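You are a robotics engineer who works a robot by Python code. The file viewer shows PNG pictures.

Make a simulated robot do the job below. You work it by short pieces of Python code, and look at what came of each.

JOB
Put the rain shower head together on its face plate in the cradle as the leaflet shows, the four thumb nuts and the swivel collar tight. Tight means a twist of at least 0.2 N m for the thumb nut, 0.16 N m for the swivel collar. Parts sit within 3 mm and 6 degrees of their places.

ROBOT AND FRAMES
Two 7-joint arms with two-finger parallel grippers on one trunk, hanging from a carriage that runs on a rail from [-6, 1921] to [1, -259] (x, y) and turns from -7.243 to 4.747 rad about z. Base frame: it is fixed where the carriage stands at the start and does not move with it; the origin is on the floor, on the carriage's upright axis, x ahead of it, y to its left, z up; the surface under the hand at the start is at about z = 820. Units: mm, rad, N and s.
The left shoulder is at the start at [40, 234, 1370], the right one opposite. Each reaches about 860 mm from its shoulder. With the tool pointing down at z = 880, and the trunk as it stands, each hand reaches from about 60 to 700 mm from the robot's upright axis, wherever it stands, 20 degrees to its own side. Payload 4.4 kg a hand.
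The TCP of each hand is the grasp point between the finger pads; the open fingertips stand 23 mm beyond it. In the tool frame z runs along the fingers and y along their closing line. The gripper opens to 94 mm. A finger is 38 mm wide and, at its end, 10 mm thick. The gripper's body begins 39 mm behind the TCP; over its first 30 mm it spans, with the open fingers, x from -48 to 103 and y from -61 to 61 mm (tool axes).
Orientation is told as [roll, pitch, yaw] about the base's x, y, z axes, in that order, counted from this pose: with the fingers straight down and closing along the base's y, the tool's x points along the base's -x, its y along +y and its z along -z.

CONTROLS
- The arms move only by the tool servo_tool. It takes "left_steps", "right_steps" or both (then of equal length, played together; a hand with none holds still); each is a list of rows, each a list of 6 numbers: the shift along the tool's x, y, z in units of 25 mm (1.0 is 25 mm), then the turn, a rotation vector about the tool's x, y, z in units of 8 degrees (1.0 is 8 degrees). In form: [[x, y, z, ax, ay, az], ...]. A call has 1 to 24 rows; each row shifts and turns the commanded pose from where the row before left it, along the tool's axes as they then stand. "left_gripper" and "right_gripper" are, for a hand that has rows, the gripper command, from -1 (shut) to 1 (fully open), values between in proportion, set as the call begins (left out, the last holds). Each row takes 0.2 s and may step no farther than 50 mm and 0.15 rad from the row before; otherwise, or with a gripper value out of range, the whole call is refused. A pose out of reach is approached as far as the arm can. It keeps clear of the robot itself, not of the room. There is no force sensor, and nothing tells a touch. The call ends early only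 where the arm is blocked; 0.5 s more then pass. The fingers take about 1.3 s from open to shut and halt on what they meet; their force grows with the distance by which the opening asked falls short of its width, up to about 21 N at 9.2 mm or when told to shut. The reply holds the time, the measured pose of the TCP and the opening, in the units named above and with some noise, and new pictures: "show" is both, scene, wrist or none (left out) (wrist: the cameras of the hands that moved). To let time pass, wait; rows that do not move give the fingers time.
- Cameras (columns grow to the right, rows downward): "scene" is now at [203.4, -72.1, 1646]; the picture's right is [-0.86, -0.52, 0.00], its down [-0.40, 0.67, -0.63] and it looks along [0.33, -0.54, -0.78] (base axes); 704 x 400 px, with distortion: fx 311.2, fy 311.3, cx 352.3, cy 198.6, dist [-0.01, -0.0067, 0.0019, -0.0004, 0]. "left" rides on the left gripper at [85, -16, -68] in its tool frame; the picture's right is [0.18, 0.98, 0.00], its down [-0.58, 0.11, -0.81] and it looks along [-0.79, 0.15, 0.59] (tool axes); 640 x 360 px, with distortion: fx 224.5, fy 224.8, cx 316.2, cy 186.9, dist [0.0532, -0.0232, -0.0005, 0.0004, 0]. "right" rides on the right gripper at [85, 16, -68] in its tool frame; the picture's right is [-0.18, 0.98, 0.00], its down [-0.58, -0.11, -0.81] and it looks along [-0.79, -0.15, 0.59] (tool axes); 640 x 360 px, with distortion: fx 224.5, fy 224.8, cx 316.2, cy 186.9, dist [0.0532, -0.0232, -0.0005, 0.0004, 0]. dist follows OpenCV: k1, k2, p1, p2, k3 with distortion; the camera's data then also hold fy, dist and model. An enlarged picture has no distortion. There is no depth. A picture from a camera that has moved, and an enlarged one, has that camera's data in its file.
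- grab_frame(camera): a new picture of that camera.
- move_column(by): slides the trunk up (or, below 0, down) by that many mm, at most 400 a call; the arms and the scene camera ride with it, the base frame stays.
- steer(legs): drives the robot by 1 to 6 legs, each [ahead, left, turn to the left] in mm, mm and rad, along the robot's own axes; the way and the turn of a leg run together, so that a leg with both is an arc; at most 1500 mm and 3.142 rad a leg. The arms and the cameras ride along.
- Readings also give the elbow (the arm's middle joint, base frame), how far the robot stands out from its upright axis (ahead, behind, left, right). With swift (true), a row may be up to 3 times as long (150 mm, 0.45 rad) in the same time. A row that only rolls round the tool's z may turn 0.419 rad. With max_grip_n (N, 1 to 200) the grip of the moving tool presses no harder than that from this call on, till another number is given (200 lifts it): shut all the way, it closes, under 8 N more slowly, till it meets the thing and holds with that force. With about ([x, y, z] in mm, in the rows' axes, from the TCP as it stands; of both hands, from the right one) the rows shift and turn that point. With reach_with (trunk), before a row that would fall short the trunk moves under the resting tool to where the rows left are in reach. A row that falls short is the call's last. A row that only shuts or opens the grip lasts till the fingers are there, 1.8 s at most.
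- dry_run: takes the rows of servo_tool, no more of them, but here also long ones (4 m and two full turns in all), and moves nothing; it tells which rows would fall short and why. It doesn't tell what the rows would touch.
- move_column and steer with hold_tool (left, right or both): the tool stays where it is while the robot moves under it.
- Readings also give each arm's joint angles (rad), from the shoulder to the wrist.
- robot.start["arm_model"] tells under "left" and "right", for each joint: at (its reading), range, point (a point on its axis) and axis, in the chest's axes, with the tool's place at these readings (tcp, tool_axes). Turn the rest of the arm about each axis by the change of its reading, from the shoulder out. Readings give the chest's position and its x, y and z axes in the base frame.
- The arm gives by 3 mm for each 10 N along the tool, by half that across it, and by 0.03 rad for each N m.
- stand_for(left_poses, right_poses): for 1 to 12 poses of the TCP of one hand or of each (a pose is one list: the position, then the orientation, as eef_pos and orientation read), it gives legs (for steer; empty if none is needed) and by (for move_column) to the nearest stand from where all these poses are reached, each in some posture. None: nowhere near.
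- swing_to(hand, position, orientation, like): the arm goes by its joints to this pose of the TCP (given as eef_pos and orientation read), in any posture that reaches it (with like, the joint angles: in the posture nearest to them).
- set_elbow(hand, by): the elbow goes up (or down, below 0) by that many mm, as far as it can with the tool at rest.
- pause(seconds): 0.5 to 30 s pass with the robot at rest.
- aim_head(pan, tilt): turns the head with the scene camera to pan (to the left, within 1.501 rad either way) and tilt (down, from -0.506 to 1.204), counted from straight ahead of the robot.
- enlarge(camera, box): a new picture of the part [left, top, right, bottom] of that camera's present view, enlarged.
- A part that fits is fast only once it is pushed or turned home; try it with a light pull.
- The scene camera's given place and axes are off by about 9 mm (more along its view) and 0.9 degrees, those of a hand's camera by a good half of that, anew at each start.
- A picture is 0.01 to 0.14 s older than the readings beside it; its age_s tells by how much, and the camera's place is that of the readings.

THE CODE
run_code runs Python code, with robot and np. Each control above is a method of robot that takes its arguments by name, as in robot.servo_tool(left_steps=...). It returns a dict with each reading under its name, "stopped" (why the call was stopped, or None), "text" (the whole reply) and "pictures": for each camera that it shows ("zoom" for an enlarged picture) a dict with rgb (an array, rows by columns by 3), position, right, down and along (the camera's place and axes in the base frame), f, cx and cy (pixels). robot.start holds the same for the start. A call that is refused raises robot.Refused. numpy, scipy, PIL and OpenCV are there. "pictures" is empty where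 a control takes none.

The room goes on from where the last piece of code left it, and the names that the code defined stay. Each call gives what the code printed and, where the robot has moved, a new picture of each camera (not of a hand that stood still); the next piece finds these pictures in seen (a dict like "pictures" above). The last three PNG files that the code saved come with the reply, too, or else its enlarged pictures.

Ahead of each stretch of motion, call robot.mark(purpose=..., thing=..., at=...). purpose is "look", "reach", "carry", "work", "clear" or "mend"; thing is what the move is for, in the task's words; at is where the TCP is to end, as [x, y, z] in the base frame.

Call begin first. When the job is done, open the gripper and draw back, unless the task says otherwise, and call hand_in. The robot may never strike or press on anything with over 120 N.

Request:
begin()

```text
The code runs in /workdir/runs/start0.
time: 0.0
left_eef_pos: [449.3, -16.9, 1108.1]
left_orientation: [-0.002, 0.001, 0.0]
left_grip_width: 93.9
left_joint angles: [1.141, 0.257, -1.347, 1.784, 1.183, -1.754, 1.445]
left_elbow: [379.0, 300.7, 1223.6]
right_eef_pos: [253.3, -368.6, 1081.7]
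right_orientation: [-0.001, 0.001, 0.001]
right_grip_width: 94.0
right_joint angles: [-0.223, 1.621, -0.339, 2.505, 1.131, -1.208, 1.011]
right_elbow: [72.6, -610.5, 1372.5]
trunk travel left (down, up): [-507.0, 263.0]
robot x, y, heading: [3.4, -1.1, 0.001]
stands out: [496.0, 94.0, 362.0, 681.0]
chest position: [-0.1, -1.0, 1369.3]
chest axes: [[1.0, 0.0, 0.0], [0.0, 1.0, 0.0], [0.0, 0.0, 1.0]]
head pan, tilt: [-1.028, 0.89]
at 0 s; pictures: scene, right, left
```

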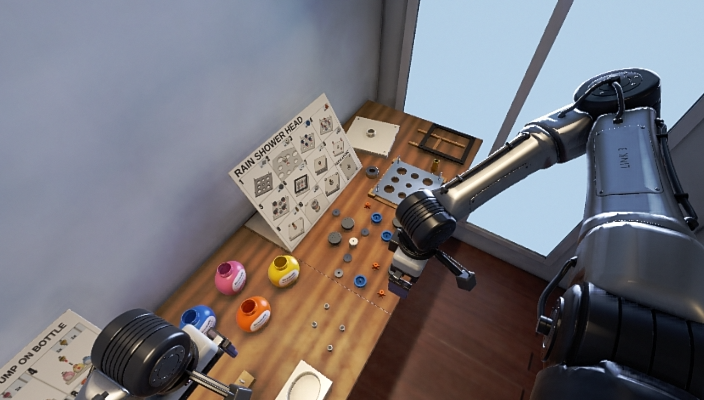

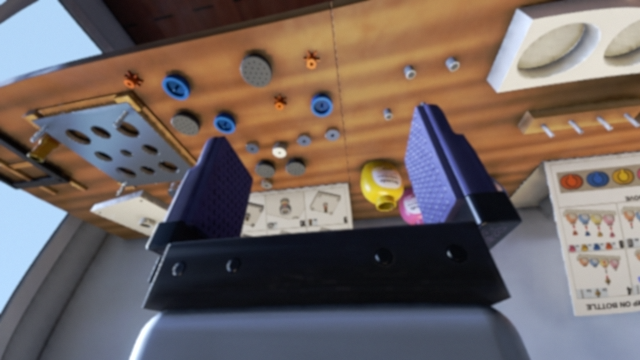

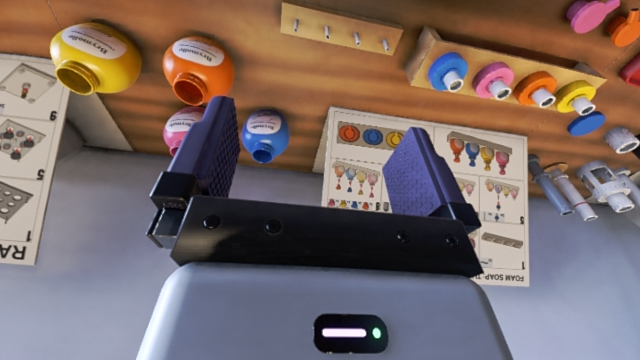

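```python
import numpy as np, cv2, json
from PIL import Image
print(robot.start.keys())
for k,v in robot.start.items():
    if k not in('pictures','text'): print(k,v)
for k,p in robot.start['pictures'].items():
    print(k,{a:b for a,b in p.items() if a!='rgb'})
r=robot.enlarge(camera='scene',box=[220,85,380,255])
print(r['text']); print({a:b for a,b in r['pictures']['zoom'].items() if a!='rgb'}, r['pictures']['zoom']['rgb'].shape)
r=robot.enlarge(camera='scene',box=[310,95,490,315])
```

```text
dict_keys(['stopped', 'text', 'time', 'left_eef_pos', 'left_orientation', 'left_grip_width', 'left_joint angles', 'left_elbow', 'right_eef_pos', 'right_orientation', 'right_grip_width', 'right_joint angles', 'right_elbow', 'trunk travel left (down, up)', 'robot x, y, heading', 'stands out', 'chest position', 'chest axes', 'head pan, tilt', 'pictures', 'arm_model'])
stopped None
time 0.0
left_eef_pos [449.3, -16.9, 1108.1]
left_orientation [-0.002, 0.001, 0.0]
left_grip_width 93.9
left_joint angles [1.141, 0.257, -1.347, 1.784, 1.183, -1.754, 1.445]
left_elbow [379.0, 300.7, 1223.6]
right_eef_pos [253.3, -368.6, 1081.7]
right_orientation [-0.001, 0.001, 0.001]
right_grip_width 94.0
right_joint angles [-0.223, 1.621, -0.339, 2.505, 1.131, -1.208, 1.011]
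right_elbow [72.6, -610.5, 1372.5]
trunk travel left (down, up) [-507.0, 263.0]
robot x, y, heading [3.4, -1.1, 0.001]
stands out [496.0, 94.0, 362.0, 681.0]
chest position [-0.1, -1.0, 1369.3]
chest axes [[1.0, 0.0, 0.0], [0.0, 1.0, 0.0], [0.0, 0.0, 1.0]]
head pan, tilt [-1.028, 0.89]
arm_model {'left': {'at': [1.14179, 0.25604, -1.34705, 1.78425, 1.18246, -1.75388, 1.44513], 'range': [[-1.15192, 2.96706], [-0.40143, 2.56563], [-2.56563, 2.56563], [0.03491, 2.51327], [-2.86234, 2.86234], [-2.00713, 2.00713], [-3.00197, 3.00197]], 'point': [[40.0, 161.4, 0.0], [40.0, 234.4, 0.0], [138.8, 262.8, -45.2], [379.4, 299.7, -147.6], [421.2, 199.6, -140.3], [448.5, -16.4, -100.0], [448.5, -16.4, -155.0]], 'axis': [[0.0, -1.0, 0.0], [0.416, 0.0, 0.9094], [-0.8797, -0.2532, 0.4025], [-0.3545, -0.2147, -0.9101], [-0.1233, 0.9755, -0.1821], [-0.9921, -0.1253, 0.0], [0.0, 0.0, 1.0]], 'slides': [False, False, False, False, False, False, False], 'tcp': [448.5, -16.4, -262.0], 'tool_axes': [[-1.0, -0.0001, 0.0], [-0.0001, 1.0, 0.0], [0.0, 0.0, -1.0]]}, 'right': {'at': [-0.22253, 1.62193, -0.33772, 2.50385, 1.1315, -1.20707, 1.01055], 'range': [[-1.15192, 2.96706], [-0.40143, 2.56563], [-2.56563, 2.56563], [0.03491, 2.51327], [-2.86234, 2.86234], [-2.00713, 2.00713], [-3.00197, 3.00197]], 'point': [[40.0, -161.4, 0.0], [40.0, -234.3, 0.0], [41.3, -346.6, 5.6], [70.7, -608.9, 2.1], [143.8, -545.4, -47.5], [253.5, -370.0, -126.3], [253.5, -370.1, -181.3]], 'axis': [[0.0, -1.0, 0.0], [-0.9753, 0.0, 0.2208], [0.0113, -0.9987, 0.0498], [0.5312, 0.0482, 0.8459], [0.4954, 0.7923, -0.3562], [0.848, -0.53, 0.0005], [0.0002, -0.0006, -1.0]], 'slides': [False, False, False, False, False, False, False], 'tcp': [253.5, -370.1, -288.3], 'tool_axes': [[-1.0, -0.0016, -0.0002], [-0.0016, 1.0, -0.0006],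 [0.0002, -0.0006, -1.0]]}}
scene {'position': array([ 203.4,  -72.1, 1646. ]), 'right': array([-0.8565, -0.5162,  0.    ]), 'down': array([-0.4009,  0.6653, -0.6298]), 'along': array([ 0.3251, -0.5394, -0.7767]), 'f': 311.2, 'cx': 352.3, 'cy': 198.6, 'fy': 311.3, 'dist': array([-0.01  , -0.0067,  0.0019, -0.0004,  0.    ]), 'model': 'radial', 'age_s': 0.118}
right {'position': array([ 168.6, -354.6, 1149.6]), 'right': array([ 0.1828,  0.9832, -0.0014]), 'down': array([ 0.5822, -0.1071,  0.8059]), 'along': array([ 0.7922, -0.1482, -0.592 ]), 'f': 224.5, 'cx': 316.2, 'cy': 186.9, 'fy': 224.8, 'dist': array([ 0.0532, -0.0232, -0.0005,  0.0004,  0.    ]), 'model': 'radial', 'age_s': 0.099}
left {'position': array([ 362.9,  -33.4, 1176.7]), 'right': array([-1.823e-01,  9.833e-01, -5.000e-04]), 'down': array([0.5813, 0.1081, 0.8065]), 'along': array([ 0.793 ,  0.1467, -0.5912]), 'f': 224.5, 'cx': 316.2, 'cy': 186.9, 'fy': 224.8, 'dist': array([ 0.0532, -0.0232, -0.0005,  0.0004,  0.    ]), 'model': 'radial', 'age_s': 0.106}
2.32 times; it has an f, cx and cy of its own
{'position': array([ 203.4,  -72.1, 1646. ]), 'right': array([-0.8565, -0.5162,  0.    ]), 'down': array([-0.4009,  0.6653, -0.6298]), 'along': array([ 0.3251, -0.5394, -0.7767]), 'f': 723.4, 'cx': 474.1, 'cy': 265.6, 'age_s': 0.118} (397, 704, 3)
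at 0 s; pictures: 002_zoom.png, 003_zoom.png
```

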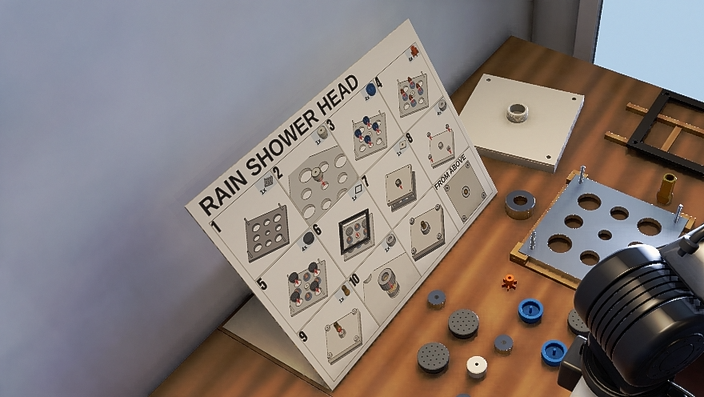

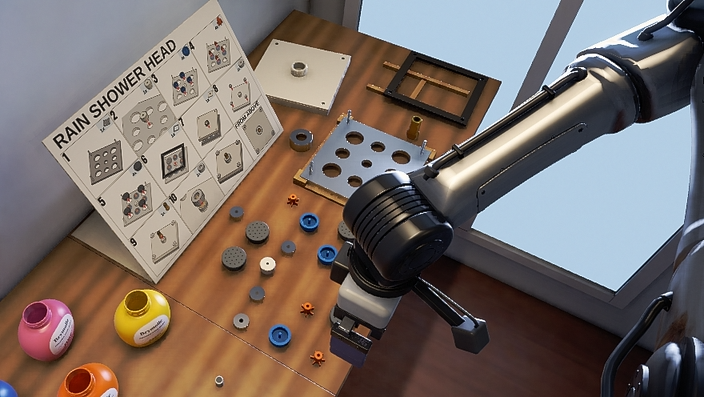

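```python
def P(p): return {a:b for a,b in p.items() if a!='rgb'}
def ray(p,u,v):
    if 'dist' in p and p.get('dist') is not None:
        K=np.array([[p['f'],0,p['cx']],[0,p.get('fy',p['f']),p['cy']],[0,0,1.]])
        x,y=cv2.undistortPoints(np.array([[[u,v]]],float),K,np.array(p['dist'],float))[0,0]
    else:
        x,y=(u-p['cx'])/p['f'],(v-p['cy'])/p['f']
    d=x*np.array(p['right'])+y*np.array(p['down'])+np.array(p['along'])
    return d/np.linalg.norm(d)
def onz(p,u,v,z):
    d=ray(p,u,v); o=np.array(p['position']); return o+d*(z-o[2])/d[2]
def proj(p,X):
    X=np.atleast_2d(np.array(X,float))-np.array(p['position'])
    R=np.array([p['right'],p['down'],p['along']]); c=X@R.T
    x=c[:,0]/c[:,2]; y=c[:,1]/c[:,2]
    if 'dist' in p and p.get('dist') is not None:
        k1,k2,p1,p2,k3=p['dist']; r2=x*x+y*y; s=1+k1*r2+k2*r2*r2+k3*r2**3
        x,y=x*s+2*p1*x*y+p2*(r2+2*x*x), y*s+p1*(r2+2*y*y)+2*p2*x*y
    return np.c_[p['f']*x+p['cx'],p.get('fy',p['f'])*y+p['cy']]
def zoom(cam,box):
    return robot.enlarge(camera=cam,box=[int(b) for b in box])['pictures']['zoom']
def warp(pics,O,U,V,W,H):
    # plane pts O+U*i+V*j
    ii,jj=np.meshgrid(np.arange(W),np.arange(H))
    X=O+ii.reshape(-1,1)*U+jj.reshape(-1,1)*V
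    acc=np.zeros((H,W,3));wt=np.zeros((H,W))
    for p in pics:
        uv=proj(p,X).astype(np.float32); h,w=p['rgb'].shape[:2]
        mx=uv[:,0].reshape(H,W);my=uv[:,1].reshape(H,W)
        im=cv2.remap(np.ascontiguousarray(p['rgb']),mx,my,cv2.INTER_CUBIC)
        m=np.clip(np.minimum(np.minimum(mx,w-1-mx),np.minimum(my,h-1-my)),0,20)
        acc+=im*m[...,None];wt+=m
    return (acc/np.maximum(wt,1e-6)[...,None]).clip(0,255).astype(np.uint8)
S0=robot.start['pictures']['scene']
pics=[]
for x in (220,290):
    for y in (85,130,175,200):
        pics.append(zoom('scene',[x,y,x+112,y+63]))
print(P(pics[0]),pics[0]['rgb'].shape)
z=robot.enlarge(camera='scene',box=[220,85,380,255])['pictures']['zoom']
bl=onz(z,333,390,820); br=onz(z,498,192,820)
print(bl,br)
u=(br-bl); L=np.linalg.norm(u); u/=L
# top corners: find plane tilt
def closest(o,d,o2,d2):
    A=np.c_[d,-d2]; t=np.linalg.lstsq(A,o2-o,rcond=None)[0]; return o+d*t[0]
o=z['position']; d=ray(z,184,208); tl=o+d*((bl-o)@u)/(d@u)
d=ray(z,408,19); tr=o+d*((br-o)@u)/(d@u)
print(tl,tr)
tl=(tl+tr-u*L)/2
v=bl-tl; Hh=np.linalg.norm(v); v/=Hh
s=4
im=warp(pics,tl-10*u-10*v,u/s,v/s,int((L+20)*s),int((Hh+20)*s))
print(im.shape)
Image.fromarray(im).save('leaf.png')
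```

```text
{'position': array([ 203.4,  -72.1, 1646. ]), 'right': array([-0.8565, -0.5162,  0.    ]), 'down': array([-0.4009,  0.6653, -0.6298]), 'along': array([ 0.3251, -0.5394, -0.7767]), 'f': 1938.6, 'cx': 829.3, 'cy': 711.9, 'age_s': 0.118} (397, 704, 3)
[ 598.40377887 -374.78404777  820.        ] [ 594.70092729 -795.54324369  820.        ]
[ 756.12599925 -376.17206728 1072.71504959] [ 747.75322032 -796.89016595 1079.4880433 ]
(1278, 1763, 3)
at 0 s; pictures: leaf.png
```

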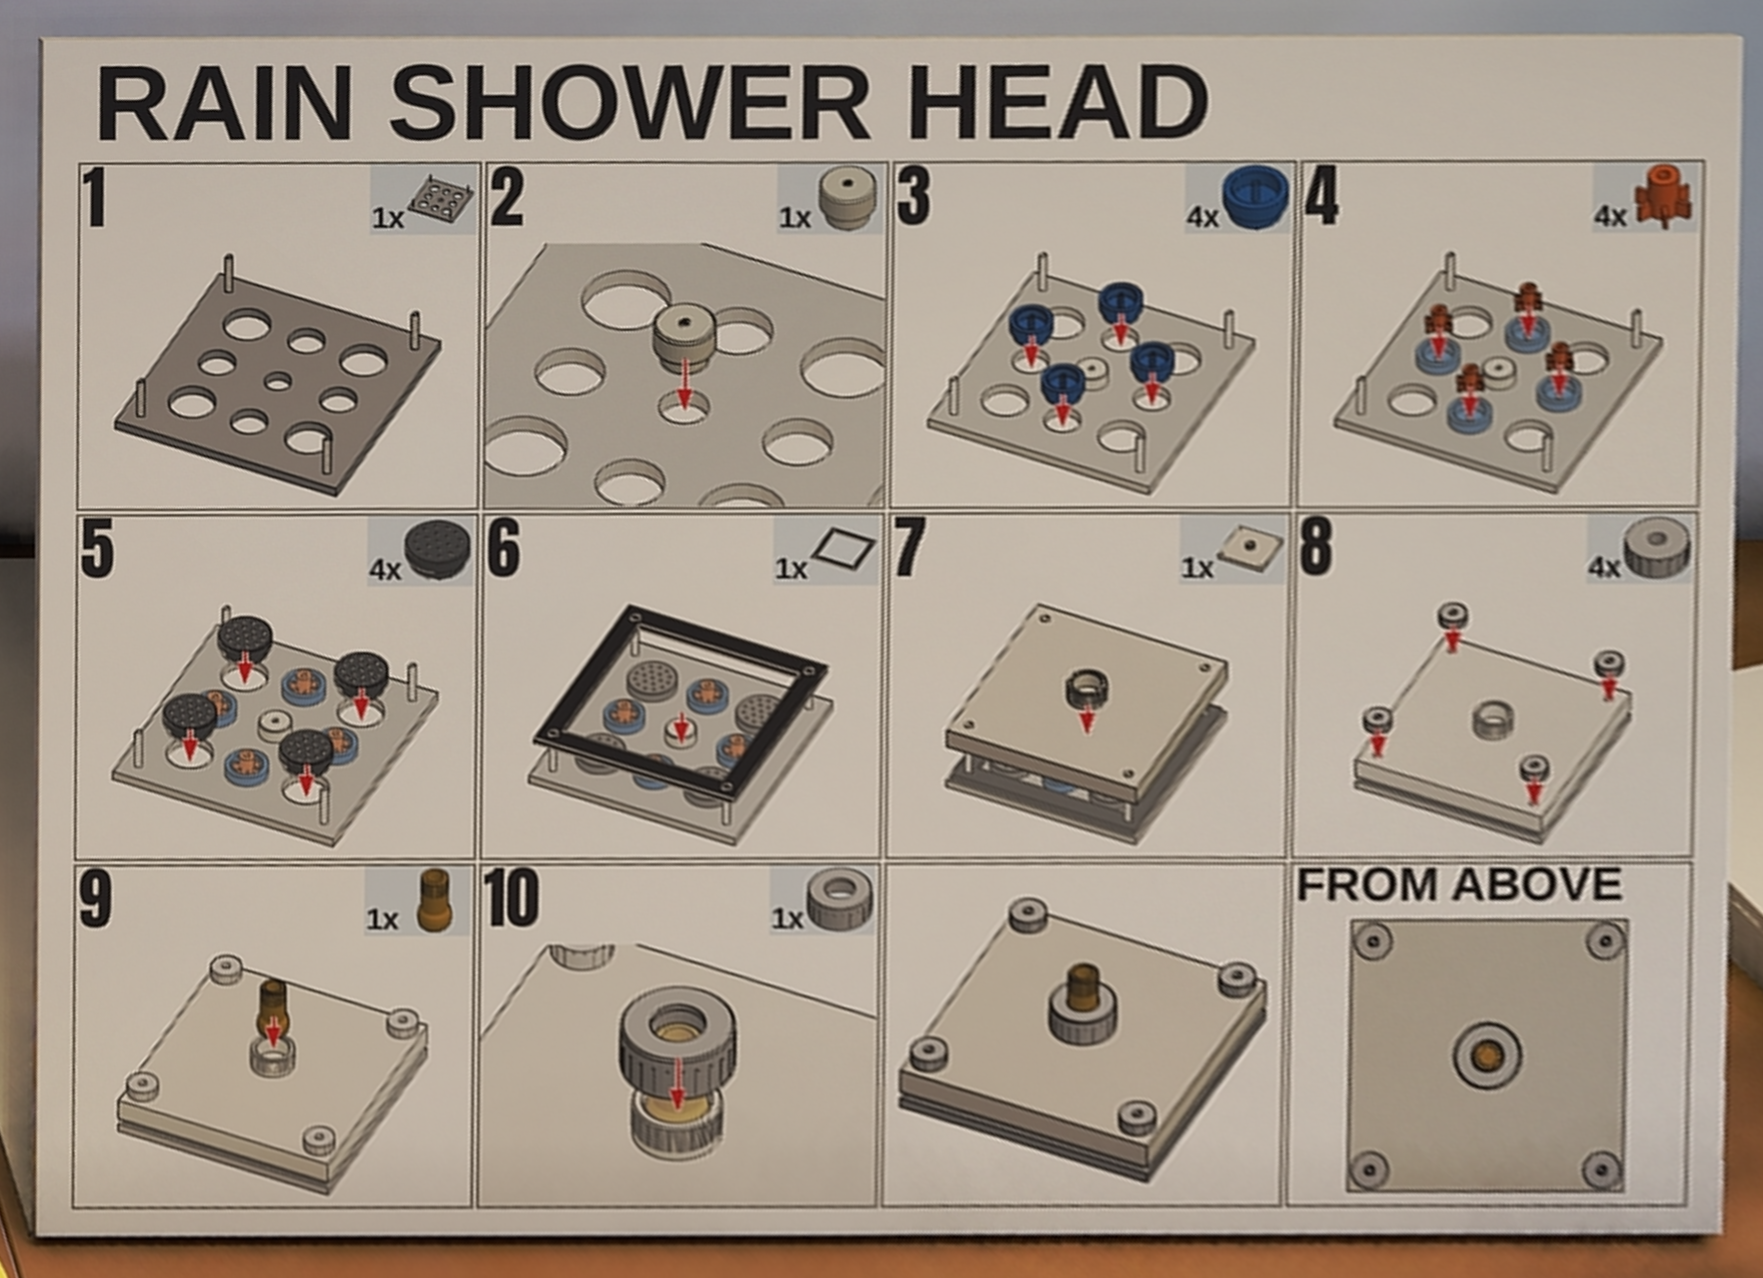

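```python
def grid(im,O,s,step=50):
    # map: column -> -y , row -> -x
    im=im.copy();H,W=im.shape[:2]
    for y in range(int(O[1]//step*step),int(O[1]-W/s),-step):
        c=int((O[1]-y)*s); cv2.line(im,(c,0),(c,12),(0,255,0),1); cv2.putText(im,str(y),(c+2,24),0,0.45,(0,255,0),1)
        for x in range(int(O[0]//step*step),int(O[0]-H/s),-step):
            r=int((O[0]-x)*s); cv2.drawMarker(im,(c,r),(0,255,0),0,6,1)
    for x in range(int(O[0]//step*step),int(O[0]-H/s),-step):
        r=int((O[0]-x)*s); cv2.putText(im,str(x),(2,r-2),0,0.45,(0,255,0),1)
    return im
def topmap(pics,x1,x0,y1,y0,z,s,step=50,g=True):
    O=np.array([x1,y1,z],float)
    im=warp(pics,O,np.array([0,-1/s,0]),np.array([-1/s,0,0]),int((y1-y0)*s),int((x1-x0)*s))
    return grid(im,O,s,step) if g else im
pics=[]
for x in (290,375):
    for y in (95,145,195,245,275):
        pics.append(zoom('scene',[x,y,x+112,y+63]))
Image.fromarray(topmap(pics,700,200,-300,-1250,820,1.8)).save('map.png')
rp=[]
for x in (0,120,240):
    for y in (20,90,150):
        rp.append(zoom('right',[x,y,x+160,y+90]))
Image.fromarray(topmap(rp,700,200,-300,-1250,820,1.8)).save('map2.png')
```

```text
at 0 s; pictures: map.png, map2.png
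```

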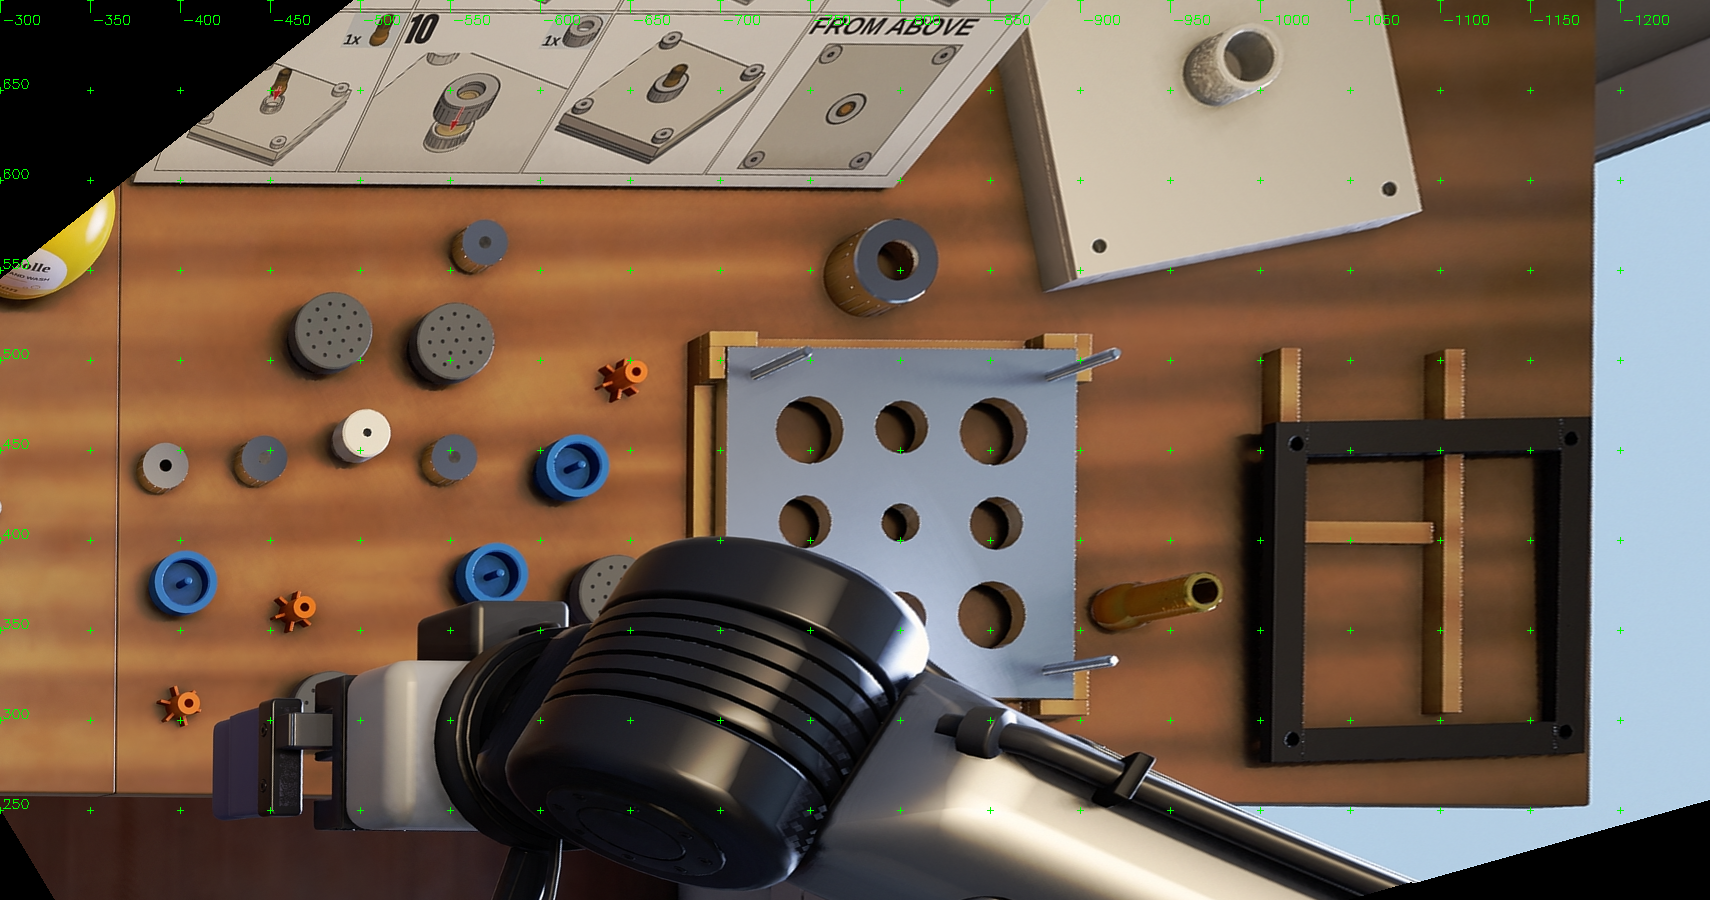

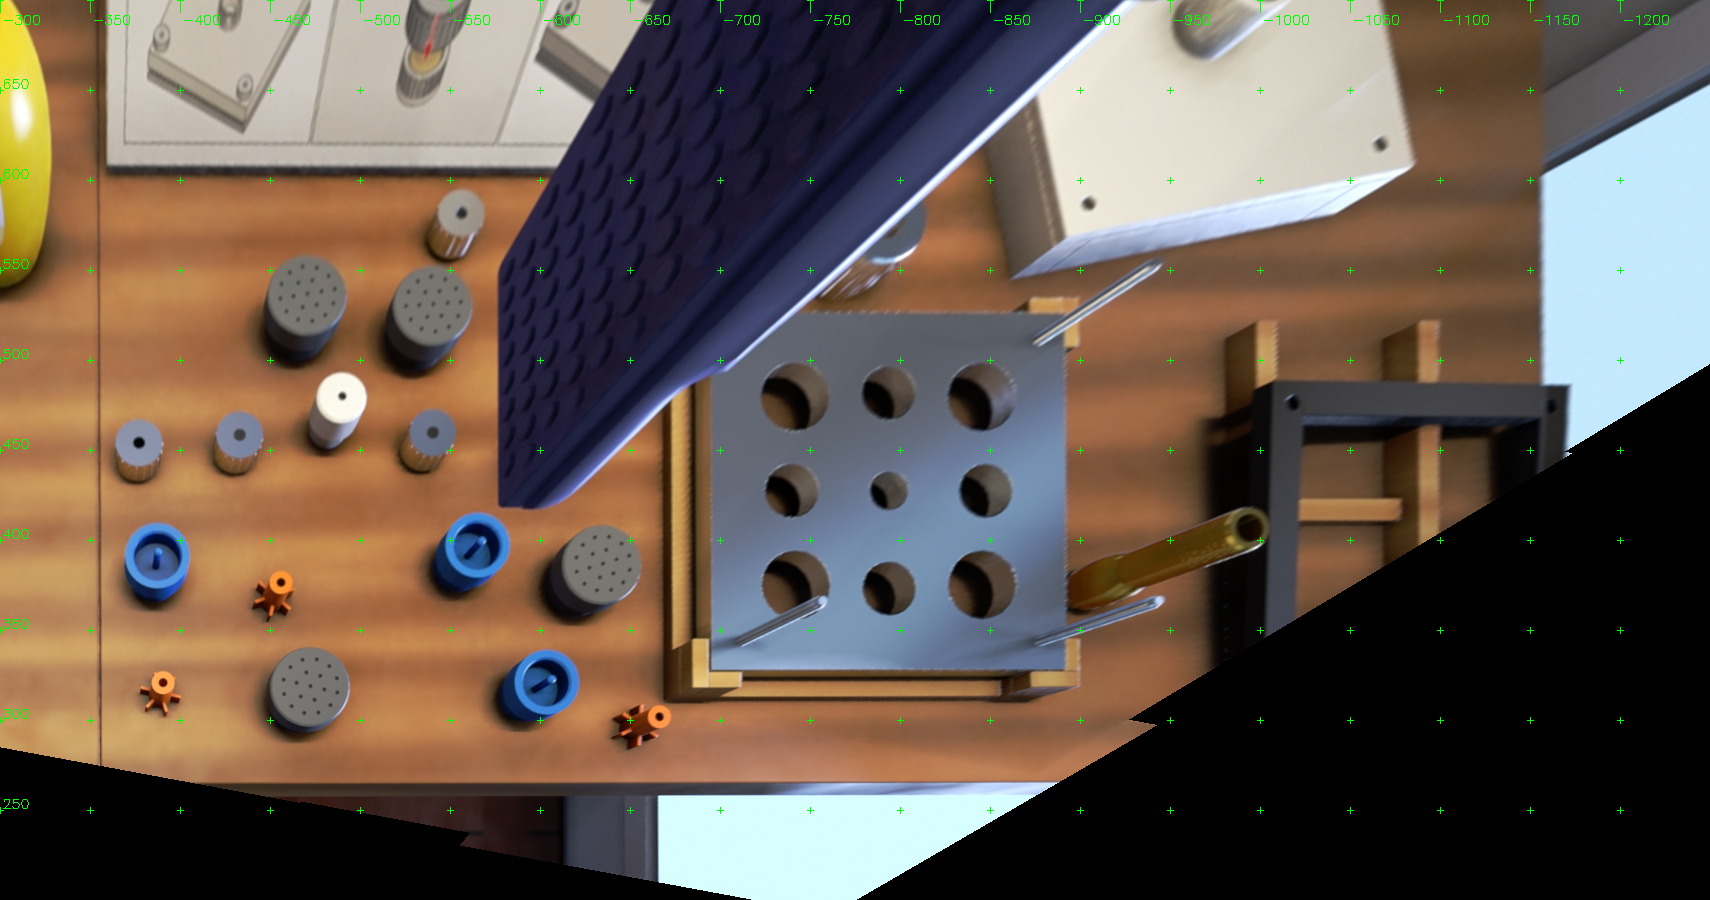

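```python
for i in range(3):
    r=robot.grab_frame(camera='right'); print(r.keys()); print(r['text']); print(P(r['pictures']['right']))
print(P(rp[0]))
poses=[[440,-385,860,0,0,0],[560,-560,860,0,0,0],[305,-390,860,0,0,0],[405,-780,860,0,0,0],[640,-950,880,0,0,0],[640,-950,980,0,0,0],[370,-1050,880,0,0,0],[360,-910,950,0,0,0]]
r=robot.stand_for(right_poses=poses); print(r)
r=robot.dry_run(right_steps=[[-6,-4,6,0,0,0]]); print(r)
print([a for a in dir(robot) if not a.startswith('_')])
```

```text
dict_keys(['stopped', 'text', 'taken', 'pictures'])
taken
{'position': array([ 168.6, -354.6, 1149.6]), 'right': array([ 0.1828,  0.9832, -0.0014]), 'down': array([ 0.5822, -0.1071,  0.8059]), 'along': array([ 0.7922, -0.1482, -0.592 ]), 'f': 224.5, 'cx': 316.2, 'cy': 186.9, 'fy': 224.8, 'dist': array([ 0.0532, -0.0232, -0.0005,  0.0004,  0.    ]), 'model': 'radial', 'age_s': 0.099}
dict_keys(['stopped', 'text', 'taken', 'pictures'])
taken
{'position': array([ 168.6, -354.6, 1149.6]), 'right': array([ 0.1828,  0.9832, -0.0014]), 'down': array([ 0.5822, -0.1071,  0.8059]), 'along': array([ 0.7922, -0.1482, -0.592 ]), 'f': 224.5, 'cx': 316.2, 'cy': 186.9, 'fy': 224.8, 'dist': array([ 0.0532, -0.0232, -0.0005,  0.0004,  0.    ]), 'model': 'radial', 'age_s': 0.099}
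dict_keys(['stopped', 'text', 'taken', 'pictures'])
taken
{'position': array([ 168.6, -354.6, 1149.6]), 'right': array([ 0.1828,  0.9832, -0.0014]), 'down': array([ 0.5822, -0.1071,  0.8059]), 'along': array([ 0.7922, -0.1482, -0.592 ]), 'f': 224.5, 'cx': 316.2, 'cy': 186.9, 'fy': 224.8, 'dist': array([ 0.0532, -0.0232, -0.0005,  0.0004,  0.    ]), 'model': 'radial', 'age_s': 0.099}
{'position': array([ 168.6, -354.6, 1149.6]), 'right': array([ 0.1828,  0.9832, -0.0014]), 'down': array([ 0.5822, -0.1071,  0.8059]), 'along': array([ 0.7922, -0.1482, -0.592 ]), 'f': 834.9, 'cx': 1204.1, 'cy': 634.1, 'age_s': 0.099}
{'stopped': None, 'text': 'legs: None\nby: None', 'legs': None, 'by': None, 'pictures': {}}
{'stopped': None, 'text': 'every row is in reach', 'every row is in reach': '', 'pictures': {}}
['Refused', 'start']
at 0 s; pictures: scene
```

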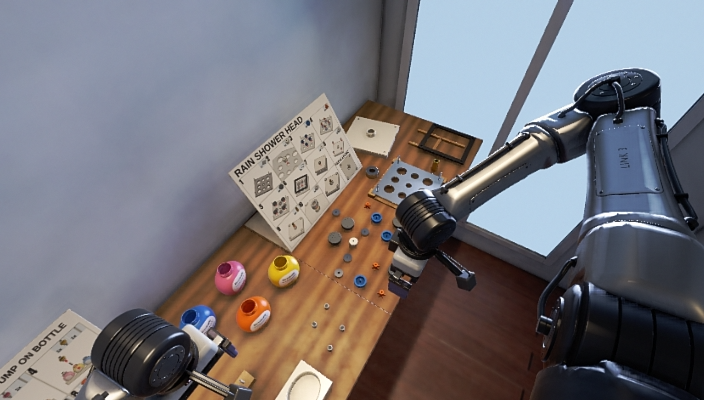

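```python
from scipy.spatial.transform import Rotation as Rot
from scipy.optimize import least_squares
AM=robot.start['arm_model']['right']
def fk(q,AM=AM):
    R=np.eye(3);t=np.zeros(3);pts=[]
    for i in range(7):
        a=np.array(AM['axis'][i]);a=a/np.linalg.norm(a);p=np.array(AM['point'][i])
        pts.append(R@p+t)
        Ri=Rot.from_rotvec(a*(q[i]-AM['at'][i])).as_matrix()
        t=R@(p-Ri@p)+t;R=R@Ri
    return R@np.array(AM['tcp'])+t,R@np.array(AM['tool_axes']).T,pts
R0=np.diag([-1.,1,-1])
def Rz(a): return Rot.from_euler('z',a).as_matrix()
def ori2R(o): return Rot.from_euler('xyz',o).as_matrix()@R0
def R2ori(R): return Rot.from_matrix(R@R0.T).as_euler('xyz')
lim=np.array(AM['range'])
def ik(p,R,chest,head,q0):
    pc=Rz(-head)@(np.array(p)-chest);Rc=Rz(-head)@R
    def f(q):
        t,Rr,_=fk(q); return np.r_[t-pc,200*Rot.from_matrix(Rr@Rc.T).as_rotvec(),0.3*(q-q0)]
    s=least_squares(f,np.clip(q0,lim[:,0]+.03,lim[:,1]-.03),bounds=(lim[:,0]+.02,lim[:,1]-.02))
    return s.x,np.linalg.norm(s.fun[:6]),Rz(head)@fk(s.x)[2][3]+chest
q0=np.array(AM['at'])
for q4 in (0.035,0.1,0.2,0.3,0.4,0.5,0.7):
    q=q0.copy();q[3]=q4;print(q4,np.linalg.norm(fk(q)[2][5]-fk(q)[2][1]))
for head,cz in ((0.3,1250),(0.45,1200),(0.5,1130)):
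    ch=np.array([1,-259,cz]);print(head,cz)
    for p in ([440,-385,850],[560,-560,850],[305,-390,850],[305,-390,920],[405,-780,860],[405,-780,930],[650,-935,870],[650,-935,930],[370,-985,860],[440,-1050,860],[360,-910,950]):
        q,e,el=ik(p,ori2R([0,0,0]),ch,head,q0); print(p,q.round(2),round(e,1),el.round())
# triangulate a few things from two views
Rr=robot.start['pictures']['right']
def tri(a,b):
    A=np.array([700-a[1]/1.8,-300-a[0]/1.8,820]);B=np.array([700-b[1]/1.8,-300-b[0]/1.8,820])
    o1=S0['position'];o2=Rr['position'];d1=A-o1;d2=B-o2
    t=np.linalg.lstsq(np.c_[d1,-d2],o2-o1,rcond=None)[0]; return (o1+d1*t[0]).round(1),(o2+d2*t[1]).round(1)
for n,a,b in (('white',(367,432),(342,396)),('nut',(165,465),(139,442)),('hole',(901,523),(889,490)),('cover',(1099,246),(1089,203)),('cover2',(1389,189),(1381,144)),('gask',(1296,443),(1292,402)),('ball',(1203,591),(1247,525)),('tableedge',(115,793),(101,765))):
    print(n,tri(a,b))
```

```text
0.035 701.117608215777
0.1 702.3857197400786
0.2 702.8948888417631
0.3 701.6556580286949
0.4 698.6711697712436
0.5 693.9489935229938
0.7 679.3438856143209
0.3 1250
[440, -385, 850] [ 0.33  0.78 -0.74  2.06  0.8  -1.7   1.16] 0.0 [ 290. -675.  992.]
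[560, -560, 850] [ 0.34  1.02 -0.57  1.67  1.04 -1.47  0.67] 0.0 [ 291. -740. 1061.]
[305, -390, 850] [ 0.05  0.81 -0.77  2.39  0.6  -1.76  1.36] 0.0 [ 219. -704.  976.]
[305, -390, 920] [ 0.14  0.76 -0.66  2.49  0.77 -1.99  1.4 ] 12.7 [ 241. -685.  971.]
[405, -780, 860] [-0.18  1.8  -0.87  1.8   1.61 -0.5   0.42] 0.0 [ 248. -816. 1306.]
[405, -780, 930] [ 0.07  1.94 -1.03  1.91  1.73 -0.58  0.34] 0.0 [ 222. -811. 1361.]
[650, -935, 870] [ 0.93  0.99 -0.66  0.18  1.16 -1.2  -0.61] 34.1 [ 381. -704. 1137.]
[650, -935, 930] [ 1.07  1.03 -0.83  0.18  1.23 -1.31 -0.61] 21.7 [ 387. -710. 1167.]
[370, -985, 860] [ 0.06  1.7  -1.3   1.16  2.57 -0.63 -0.75] 0.0 [ 226. -827. 1270.]
[440, -1050, 860] [ 0.36  1.21 -0.26  0.18  1.39 -1.25 -0.95] 1.8 [ 285. -780. 1128.]
[360, -910, 950] [ 0.5   1.98 -1.48  1.64  2.07 -0.67 -0.27] 0.0 [ 161. -827. 1358.]
0.45 1200
[440, -385, 850] [ 0.22  0.99 -0.59  2.25  0.94 -1.69  1.33] 0.0 [ 337. -695.  992.]
[560, -560, 850] [ 0.01  1.34 -0.35  1.85  1.25 -1.31  0.81] 0.0 [ 323. -766. 1105.]
[305, -390, 850] [-0.21  0.68 -0.34  2.49  0.63 -1.99  1.25] 23.8 [ 208. -670.  902.]
[305, -390, 920] [ 0.18  0.9  -0.55  2.49  1.1  -1.99  1.58] 59.2 [ 326. -676.  962.]
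[405, -780, 860] [-0.66  2.16 -1.01  1.91  0.94  0.21  1.39] 0.0 [ 395. -691. 1337.]
[405, -780, 930] [ 0.44  2.14 -1.45  1.99  1.87 -0.57  0.18] 0.0 [ 218. -783. 1361.]
[650, -935, 870] [ 0.84  1.2  -0.81  0.18  1.47 -1.29 -0.66] 15.6 [ 405. -703. 1112.]
[650, -935, 930] [ 0.98  1.23 -0.6   0.18  1.14 -1.44 -0.67] 6.4 [ 409. -708. 1143.]
[370, -985, 860] [-0.74  1.87 -1.25  1.24  0.71  0.71  1.55] 0.0 [ 355. -755. 1254.]
[440, -1050, 860] [-0.6   1.55 -0.86  0.53 -0.13  1.03  2.07] 0.0 [ 301. -790. 1163.]
[360, -910, 950] [-0.49  2.18 -1.46  1.68  0.74  0.61  1.45] 0.0 [ 363. -704. 1366.]
0.5 1130
[440, -385, 850] [ 0.26  1.12 -0.49  2.38  1.13 -1.75  1.44] 0.0 [ 371. -702.  968.]
[560, -560, 850] [-0.08  1.73 -0.42  1.96  1.53 -1.05  0.87] 0.0 [ 355. -756. 1174.]
[305, -390, 850] [ 0.08  0.9  -0.44  2.49  1.11 -1.99  1.56] 67.0 [ 327. -674.  891.]
[305, -390, 920] [ 2.15  1.04 -2.55  2.49  1.68 -1.11  1.72] 88.4 [ 462. -633. 1220.]
[405, -780, 860] [-0.51  2.3  -1.25  1.99  0.87  0.33  1.45] 0.0 [ 396. -652. 1323.]
[405, -780, 930] [ 0.69  2.32 -1.49  2.03  1.91 -0.8   0.1 ] 0.0 [ 162. -774. 1311.]
[650, -935, 870] [ 0.9   1.29 -0.5   0.18  1.14 -1.46 -0.68] 3.8 [ 415. -706. 1078.]
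[650, -935, 930] [ 0.97  1.35 -0.41  0.28  0.99 -1.6  -0.65] 0.0 [ 406. -718. 1100.]
[370, -985, 860] [-0.54  1.96 -1.57  1.31  0.78  0.82  1.48] 0.0 [ 372. -731. 1228.]
[440, -1050, 860] [-0.83  1.74 -1.31  0.69  0.64  1.1   1.8 ] 0.0 [ 354. -760. 1146.]
[360, -910, 950] [ 1.02  2.39 -1.67  1.7   1.95 -1.07 -0.31] 0.0 [  92. -794. 1259.]
white (array([ 447.5, -482.9,  860.2]), array([ 446.2, -475.3,  855.8]))
nut (array([ 432.9, -380. ,  850.3]), array([ 430.4, -375.3,  847.7]))
hole (array([ 402.4, -775.7,  848.2]), array([ 411. , -765.4,  841.3]))
cover (array([ 550.4, -880.5,  849.6]), array([ 559.6, -868.7,  841.7]))
cover2 (array([  582.4, -1039.4,   846.7]), array([  594.9, -1027.6,   838.3]))
gask (array([ 446.2, -990.8,  845.5]), array([ 459.6, -981. ,  838.3]))
ball (array([ 360.9, -911. ,  872.8]), array([ 374.5, -902.6,  866.6]))
tableedge (array([ 257.1, -351.5,  854.9]), array([ 263.1, -355.9,  856.9]))
at 0 s; pictures: none, as the robot has not moved
```

```python
LOG=[]
def show(r):
    print('t',r['time'],'stop',r['stopped'],'pos',r['right_eef_pos'],'ori',r['right_orientation'],'w',r['right_grip_width'],'q',r['right_joint angles'],'chest',r['chest position'])
    LOG.append({k:v for k,v in r.items() if k!='pictures'})
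V0={'scene':pics,'right':rp,'r':robot.start}
robot.mark(purpose='reach',thing='white centre nozzle',at=[446,-475,850])
r=robot.steer(legs=[[-19,-258,0.15]]); print(r['text']); show(r)
last=r
```

```text
time: 2.5
left_eef_pos: [446.6, -205.2, 1107.8]
left_orientation: [0.002, 0.001, 0.148]
left_grip_width: 93.9
left_joint angles: [1.141, 0.257, -1.347, 1.784, 1.183, -1.754, 1.445]
left_elbow: [334.1, 95.7, 1223.5]
right_eef_pos: [305.5, -585.3, 1081.3]
right_orientation: [0.002, 0.0, 0.15]
right_grip_width: 94.0
right_joint angles: [-0.223, 1.621, -0.339, 2.505, 1.131, -1.208, 1.011]
right_elbow: [160.4, -847.0, 1371.8]
trunk travel left (down, up): [-507.0, 263.0]
robot x, y, heading: [2.2, -257.1, 0.15]
stands out: [496.0, 94.0, 362.0, 681.0]
chest position: [0.6, -254.6, 1370.8]
chest axes: [[0.9891, 0.1475, 0.0], [-0.1475, 0.9891, -0.0001], [0.0, 0.0001, 1.0]]
head pan, tilt: [-1.028, 0.89]
t 2.5 stop None pos [305.5, -585.3, 1081.3] ori [0.002, 0.0, 0.15] w 94.0 q [-0.223, 1.621, -0.339, 2.505, 1.131, -1.208, 1.011] chest [0.6, -254.6, 1370.8]
at 2 s; pictures: scene, right, left
```

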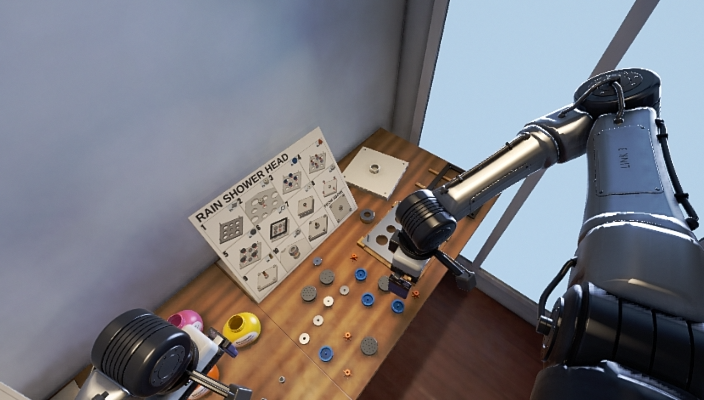

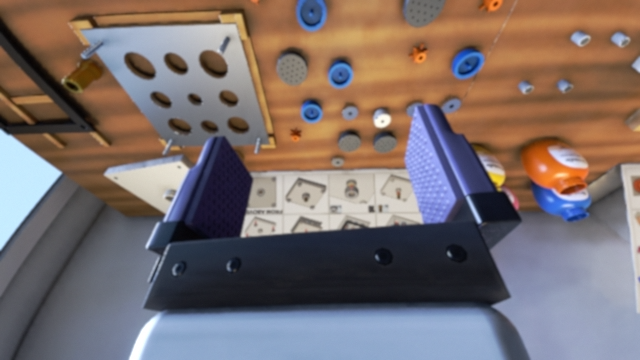

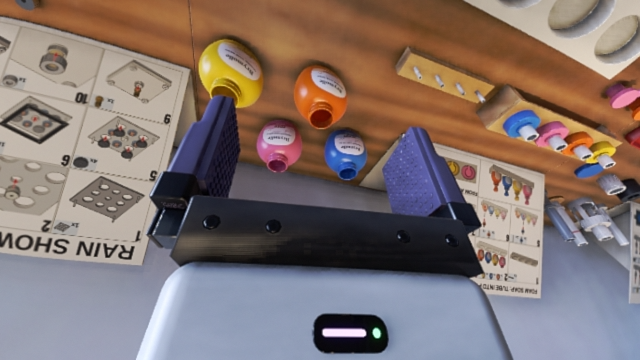

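```python
import time,pickle
def mosaic(cam,box,k=4.0):
    # one undistorted pinhole picture over box (raw px), k times enlarged
    W,H=(704,400) if cam=='scene' else (640,360)
    f0,cx0,cy0=(311.2,352.3,198.6) if cam=='scene' else (224.5,316.2,186.9)
    tw,th=W/k,H/k
    l,t,r_,b=box
    nx=max(1,int(np.ceil((r_-l-tw)/(tw*0.8)))+1);ny=max(1,int(np.ceil((b-t-th)/(th*0.8)))+1)
    ps=[]
    for x in np.linspace(l,max(l,r_-tw),nx):
        for y in np.linspace(t,max(t,b-th),ny):
            ps.append(zoom(cam,[x,y,min(W,x+tw),min(H,y+th)]))
    f=f0*k
    x0=min(-p['cx']/p['f'] for p in ps);x1=max((p['rgb'].shape[1]-p['cx'])/p['f'] for p in ps)
    y0=min(-p['cy']/p['f'] for p in ps);y1=max((p['rgb'].shape[0]-p['cy'])/p['f'] for p in ps)
    Wm,Hm=int((x1-x0)*f),int((y1-y0)*f);cx,cy=-x0*f,-y0*f
    acc=np.zeros((Hm,Wm,3),np.float32);wt=np.zeros((Hm,Wm),np.float32)
    for p in ps:
        s=f/p['f'];h,w=p['rgb'].shape[:2]
        M=np.array([[s,0,cx-s*p['cx']],[0,s,cy-s*p['cy']]])
        m=np.minimum.outer(np.minimum(np.arange(h),np.arange(h)[::-1]),np.minimum(np.arange(w),np.arange(w)[::-1])).clip(0,30).astype(np.float32)
        m=cv2.warpAffine(m,M,(Wm,Hm));acc+=cv2.warpAffine(np.ascontiguousarray(p['rgb']),M,(Wm,Hm),flags=cv2.INTER_CUBIC,borderMode=cv2.BORDER_REPLICATE)*m[...,None];wt+=m
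    o={a:np.array(ps[0][a],float) for a in('position','right','down','along')}
    o.update(rgb=(acc/np.maximum(wt,1e-6)[...,None]).clip(0,255).astype(np.uint8),f=f,cx=cx,cy=cy,cam=cam,n=len(ps))
    return o
t=time.time()
M1=mosaic('right',[0,0,640,330],4);print(time.time()-t,M1['n'],M1['rgb'].shape)
Sc1=mosaic('scene',[280,130,500,400],6);print(time.time()-t,Sc1['n'],Sc1['rgb'].shape)
Image.fromarray(M1['rgb']).save('a.png');Image.fromarray(Sc1['rgb']).save('b.png')
print(P(M1),P(Sc1))
```

```text
48.82031559944153 25 (1373, 2698, 3)
71.42547369003296 15 (1630, 1340, 3)
{'position': array([ 219.7, -582.4, 1150.2]), 'right': array([ 0.0351,  0.9994, -0.0026]), 'down': array([ 0.5906, -0.0186,  0.8068]), 'along': array([ 0.8062, -0.03  , -0.5908]), 'f': 898.0, 'cx': 1324.4937343358395, 'cy': 789.8784359272164, 'cam': 'right', 'n': 25} {'position': array([ 212.8, -296.6, 1646. ]), 'right': array([-7.710e-01, -6.369e-01,  1.000e-04]), 'down': array([-0.4947,  0.5988, -0.6299]), 'along': array([ 0.4011, -0.4857, -0.7767]), 'f': 1867.1999999999998, 'cx': 441.45870016384487, 'cy': 415.776556657454, 'cam': 'scene', 'n': 15}
at 2 s; pictures: b.png
```

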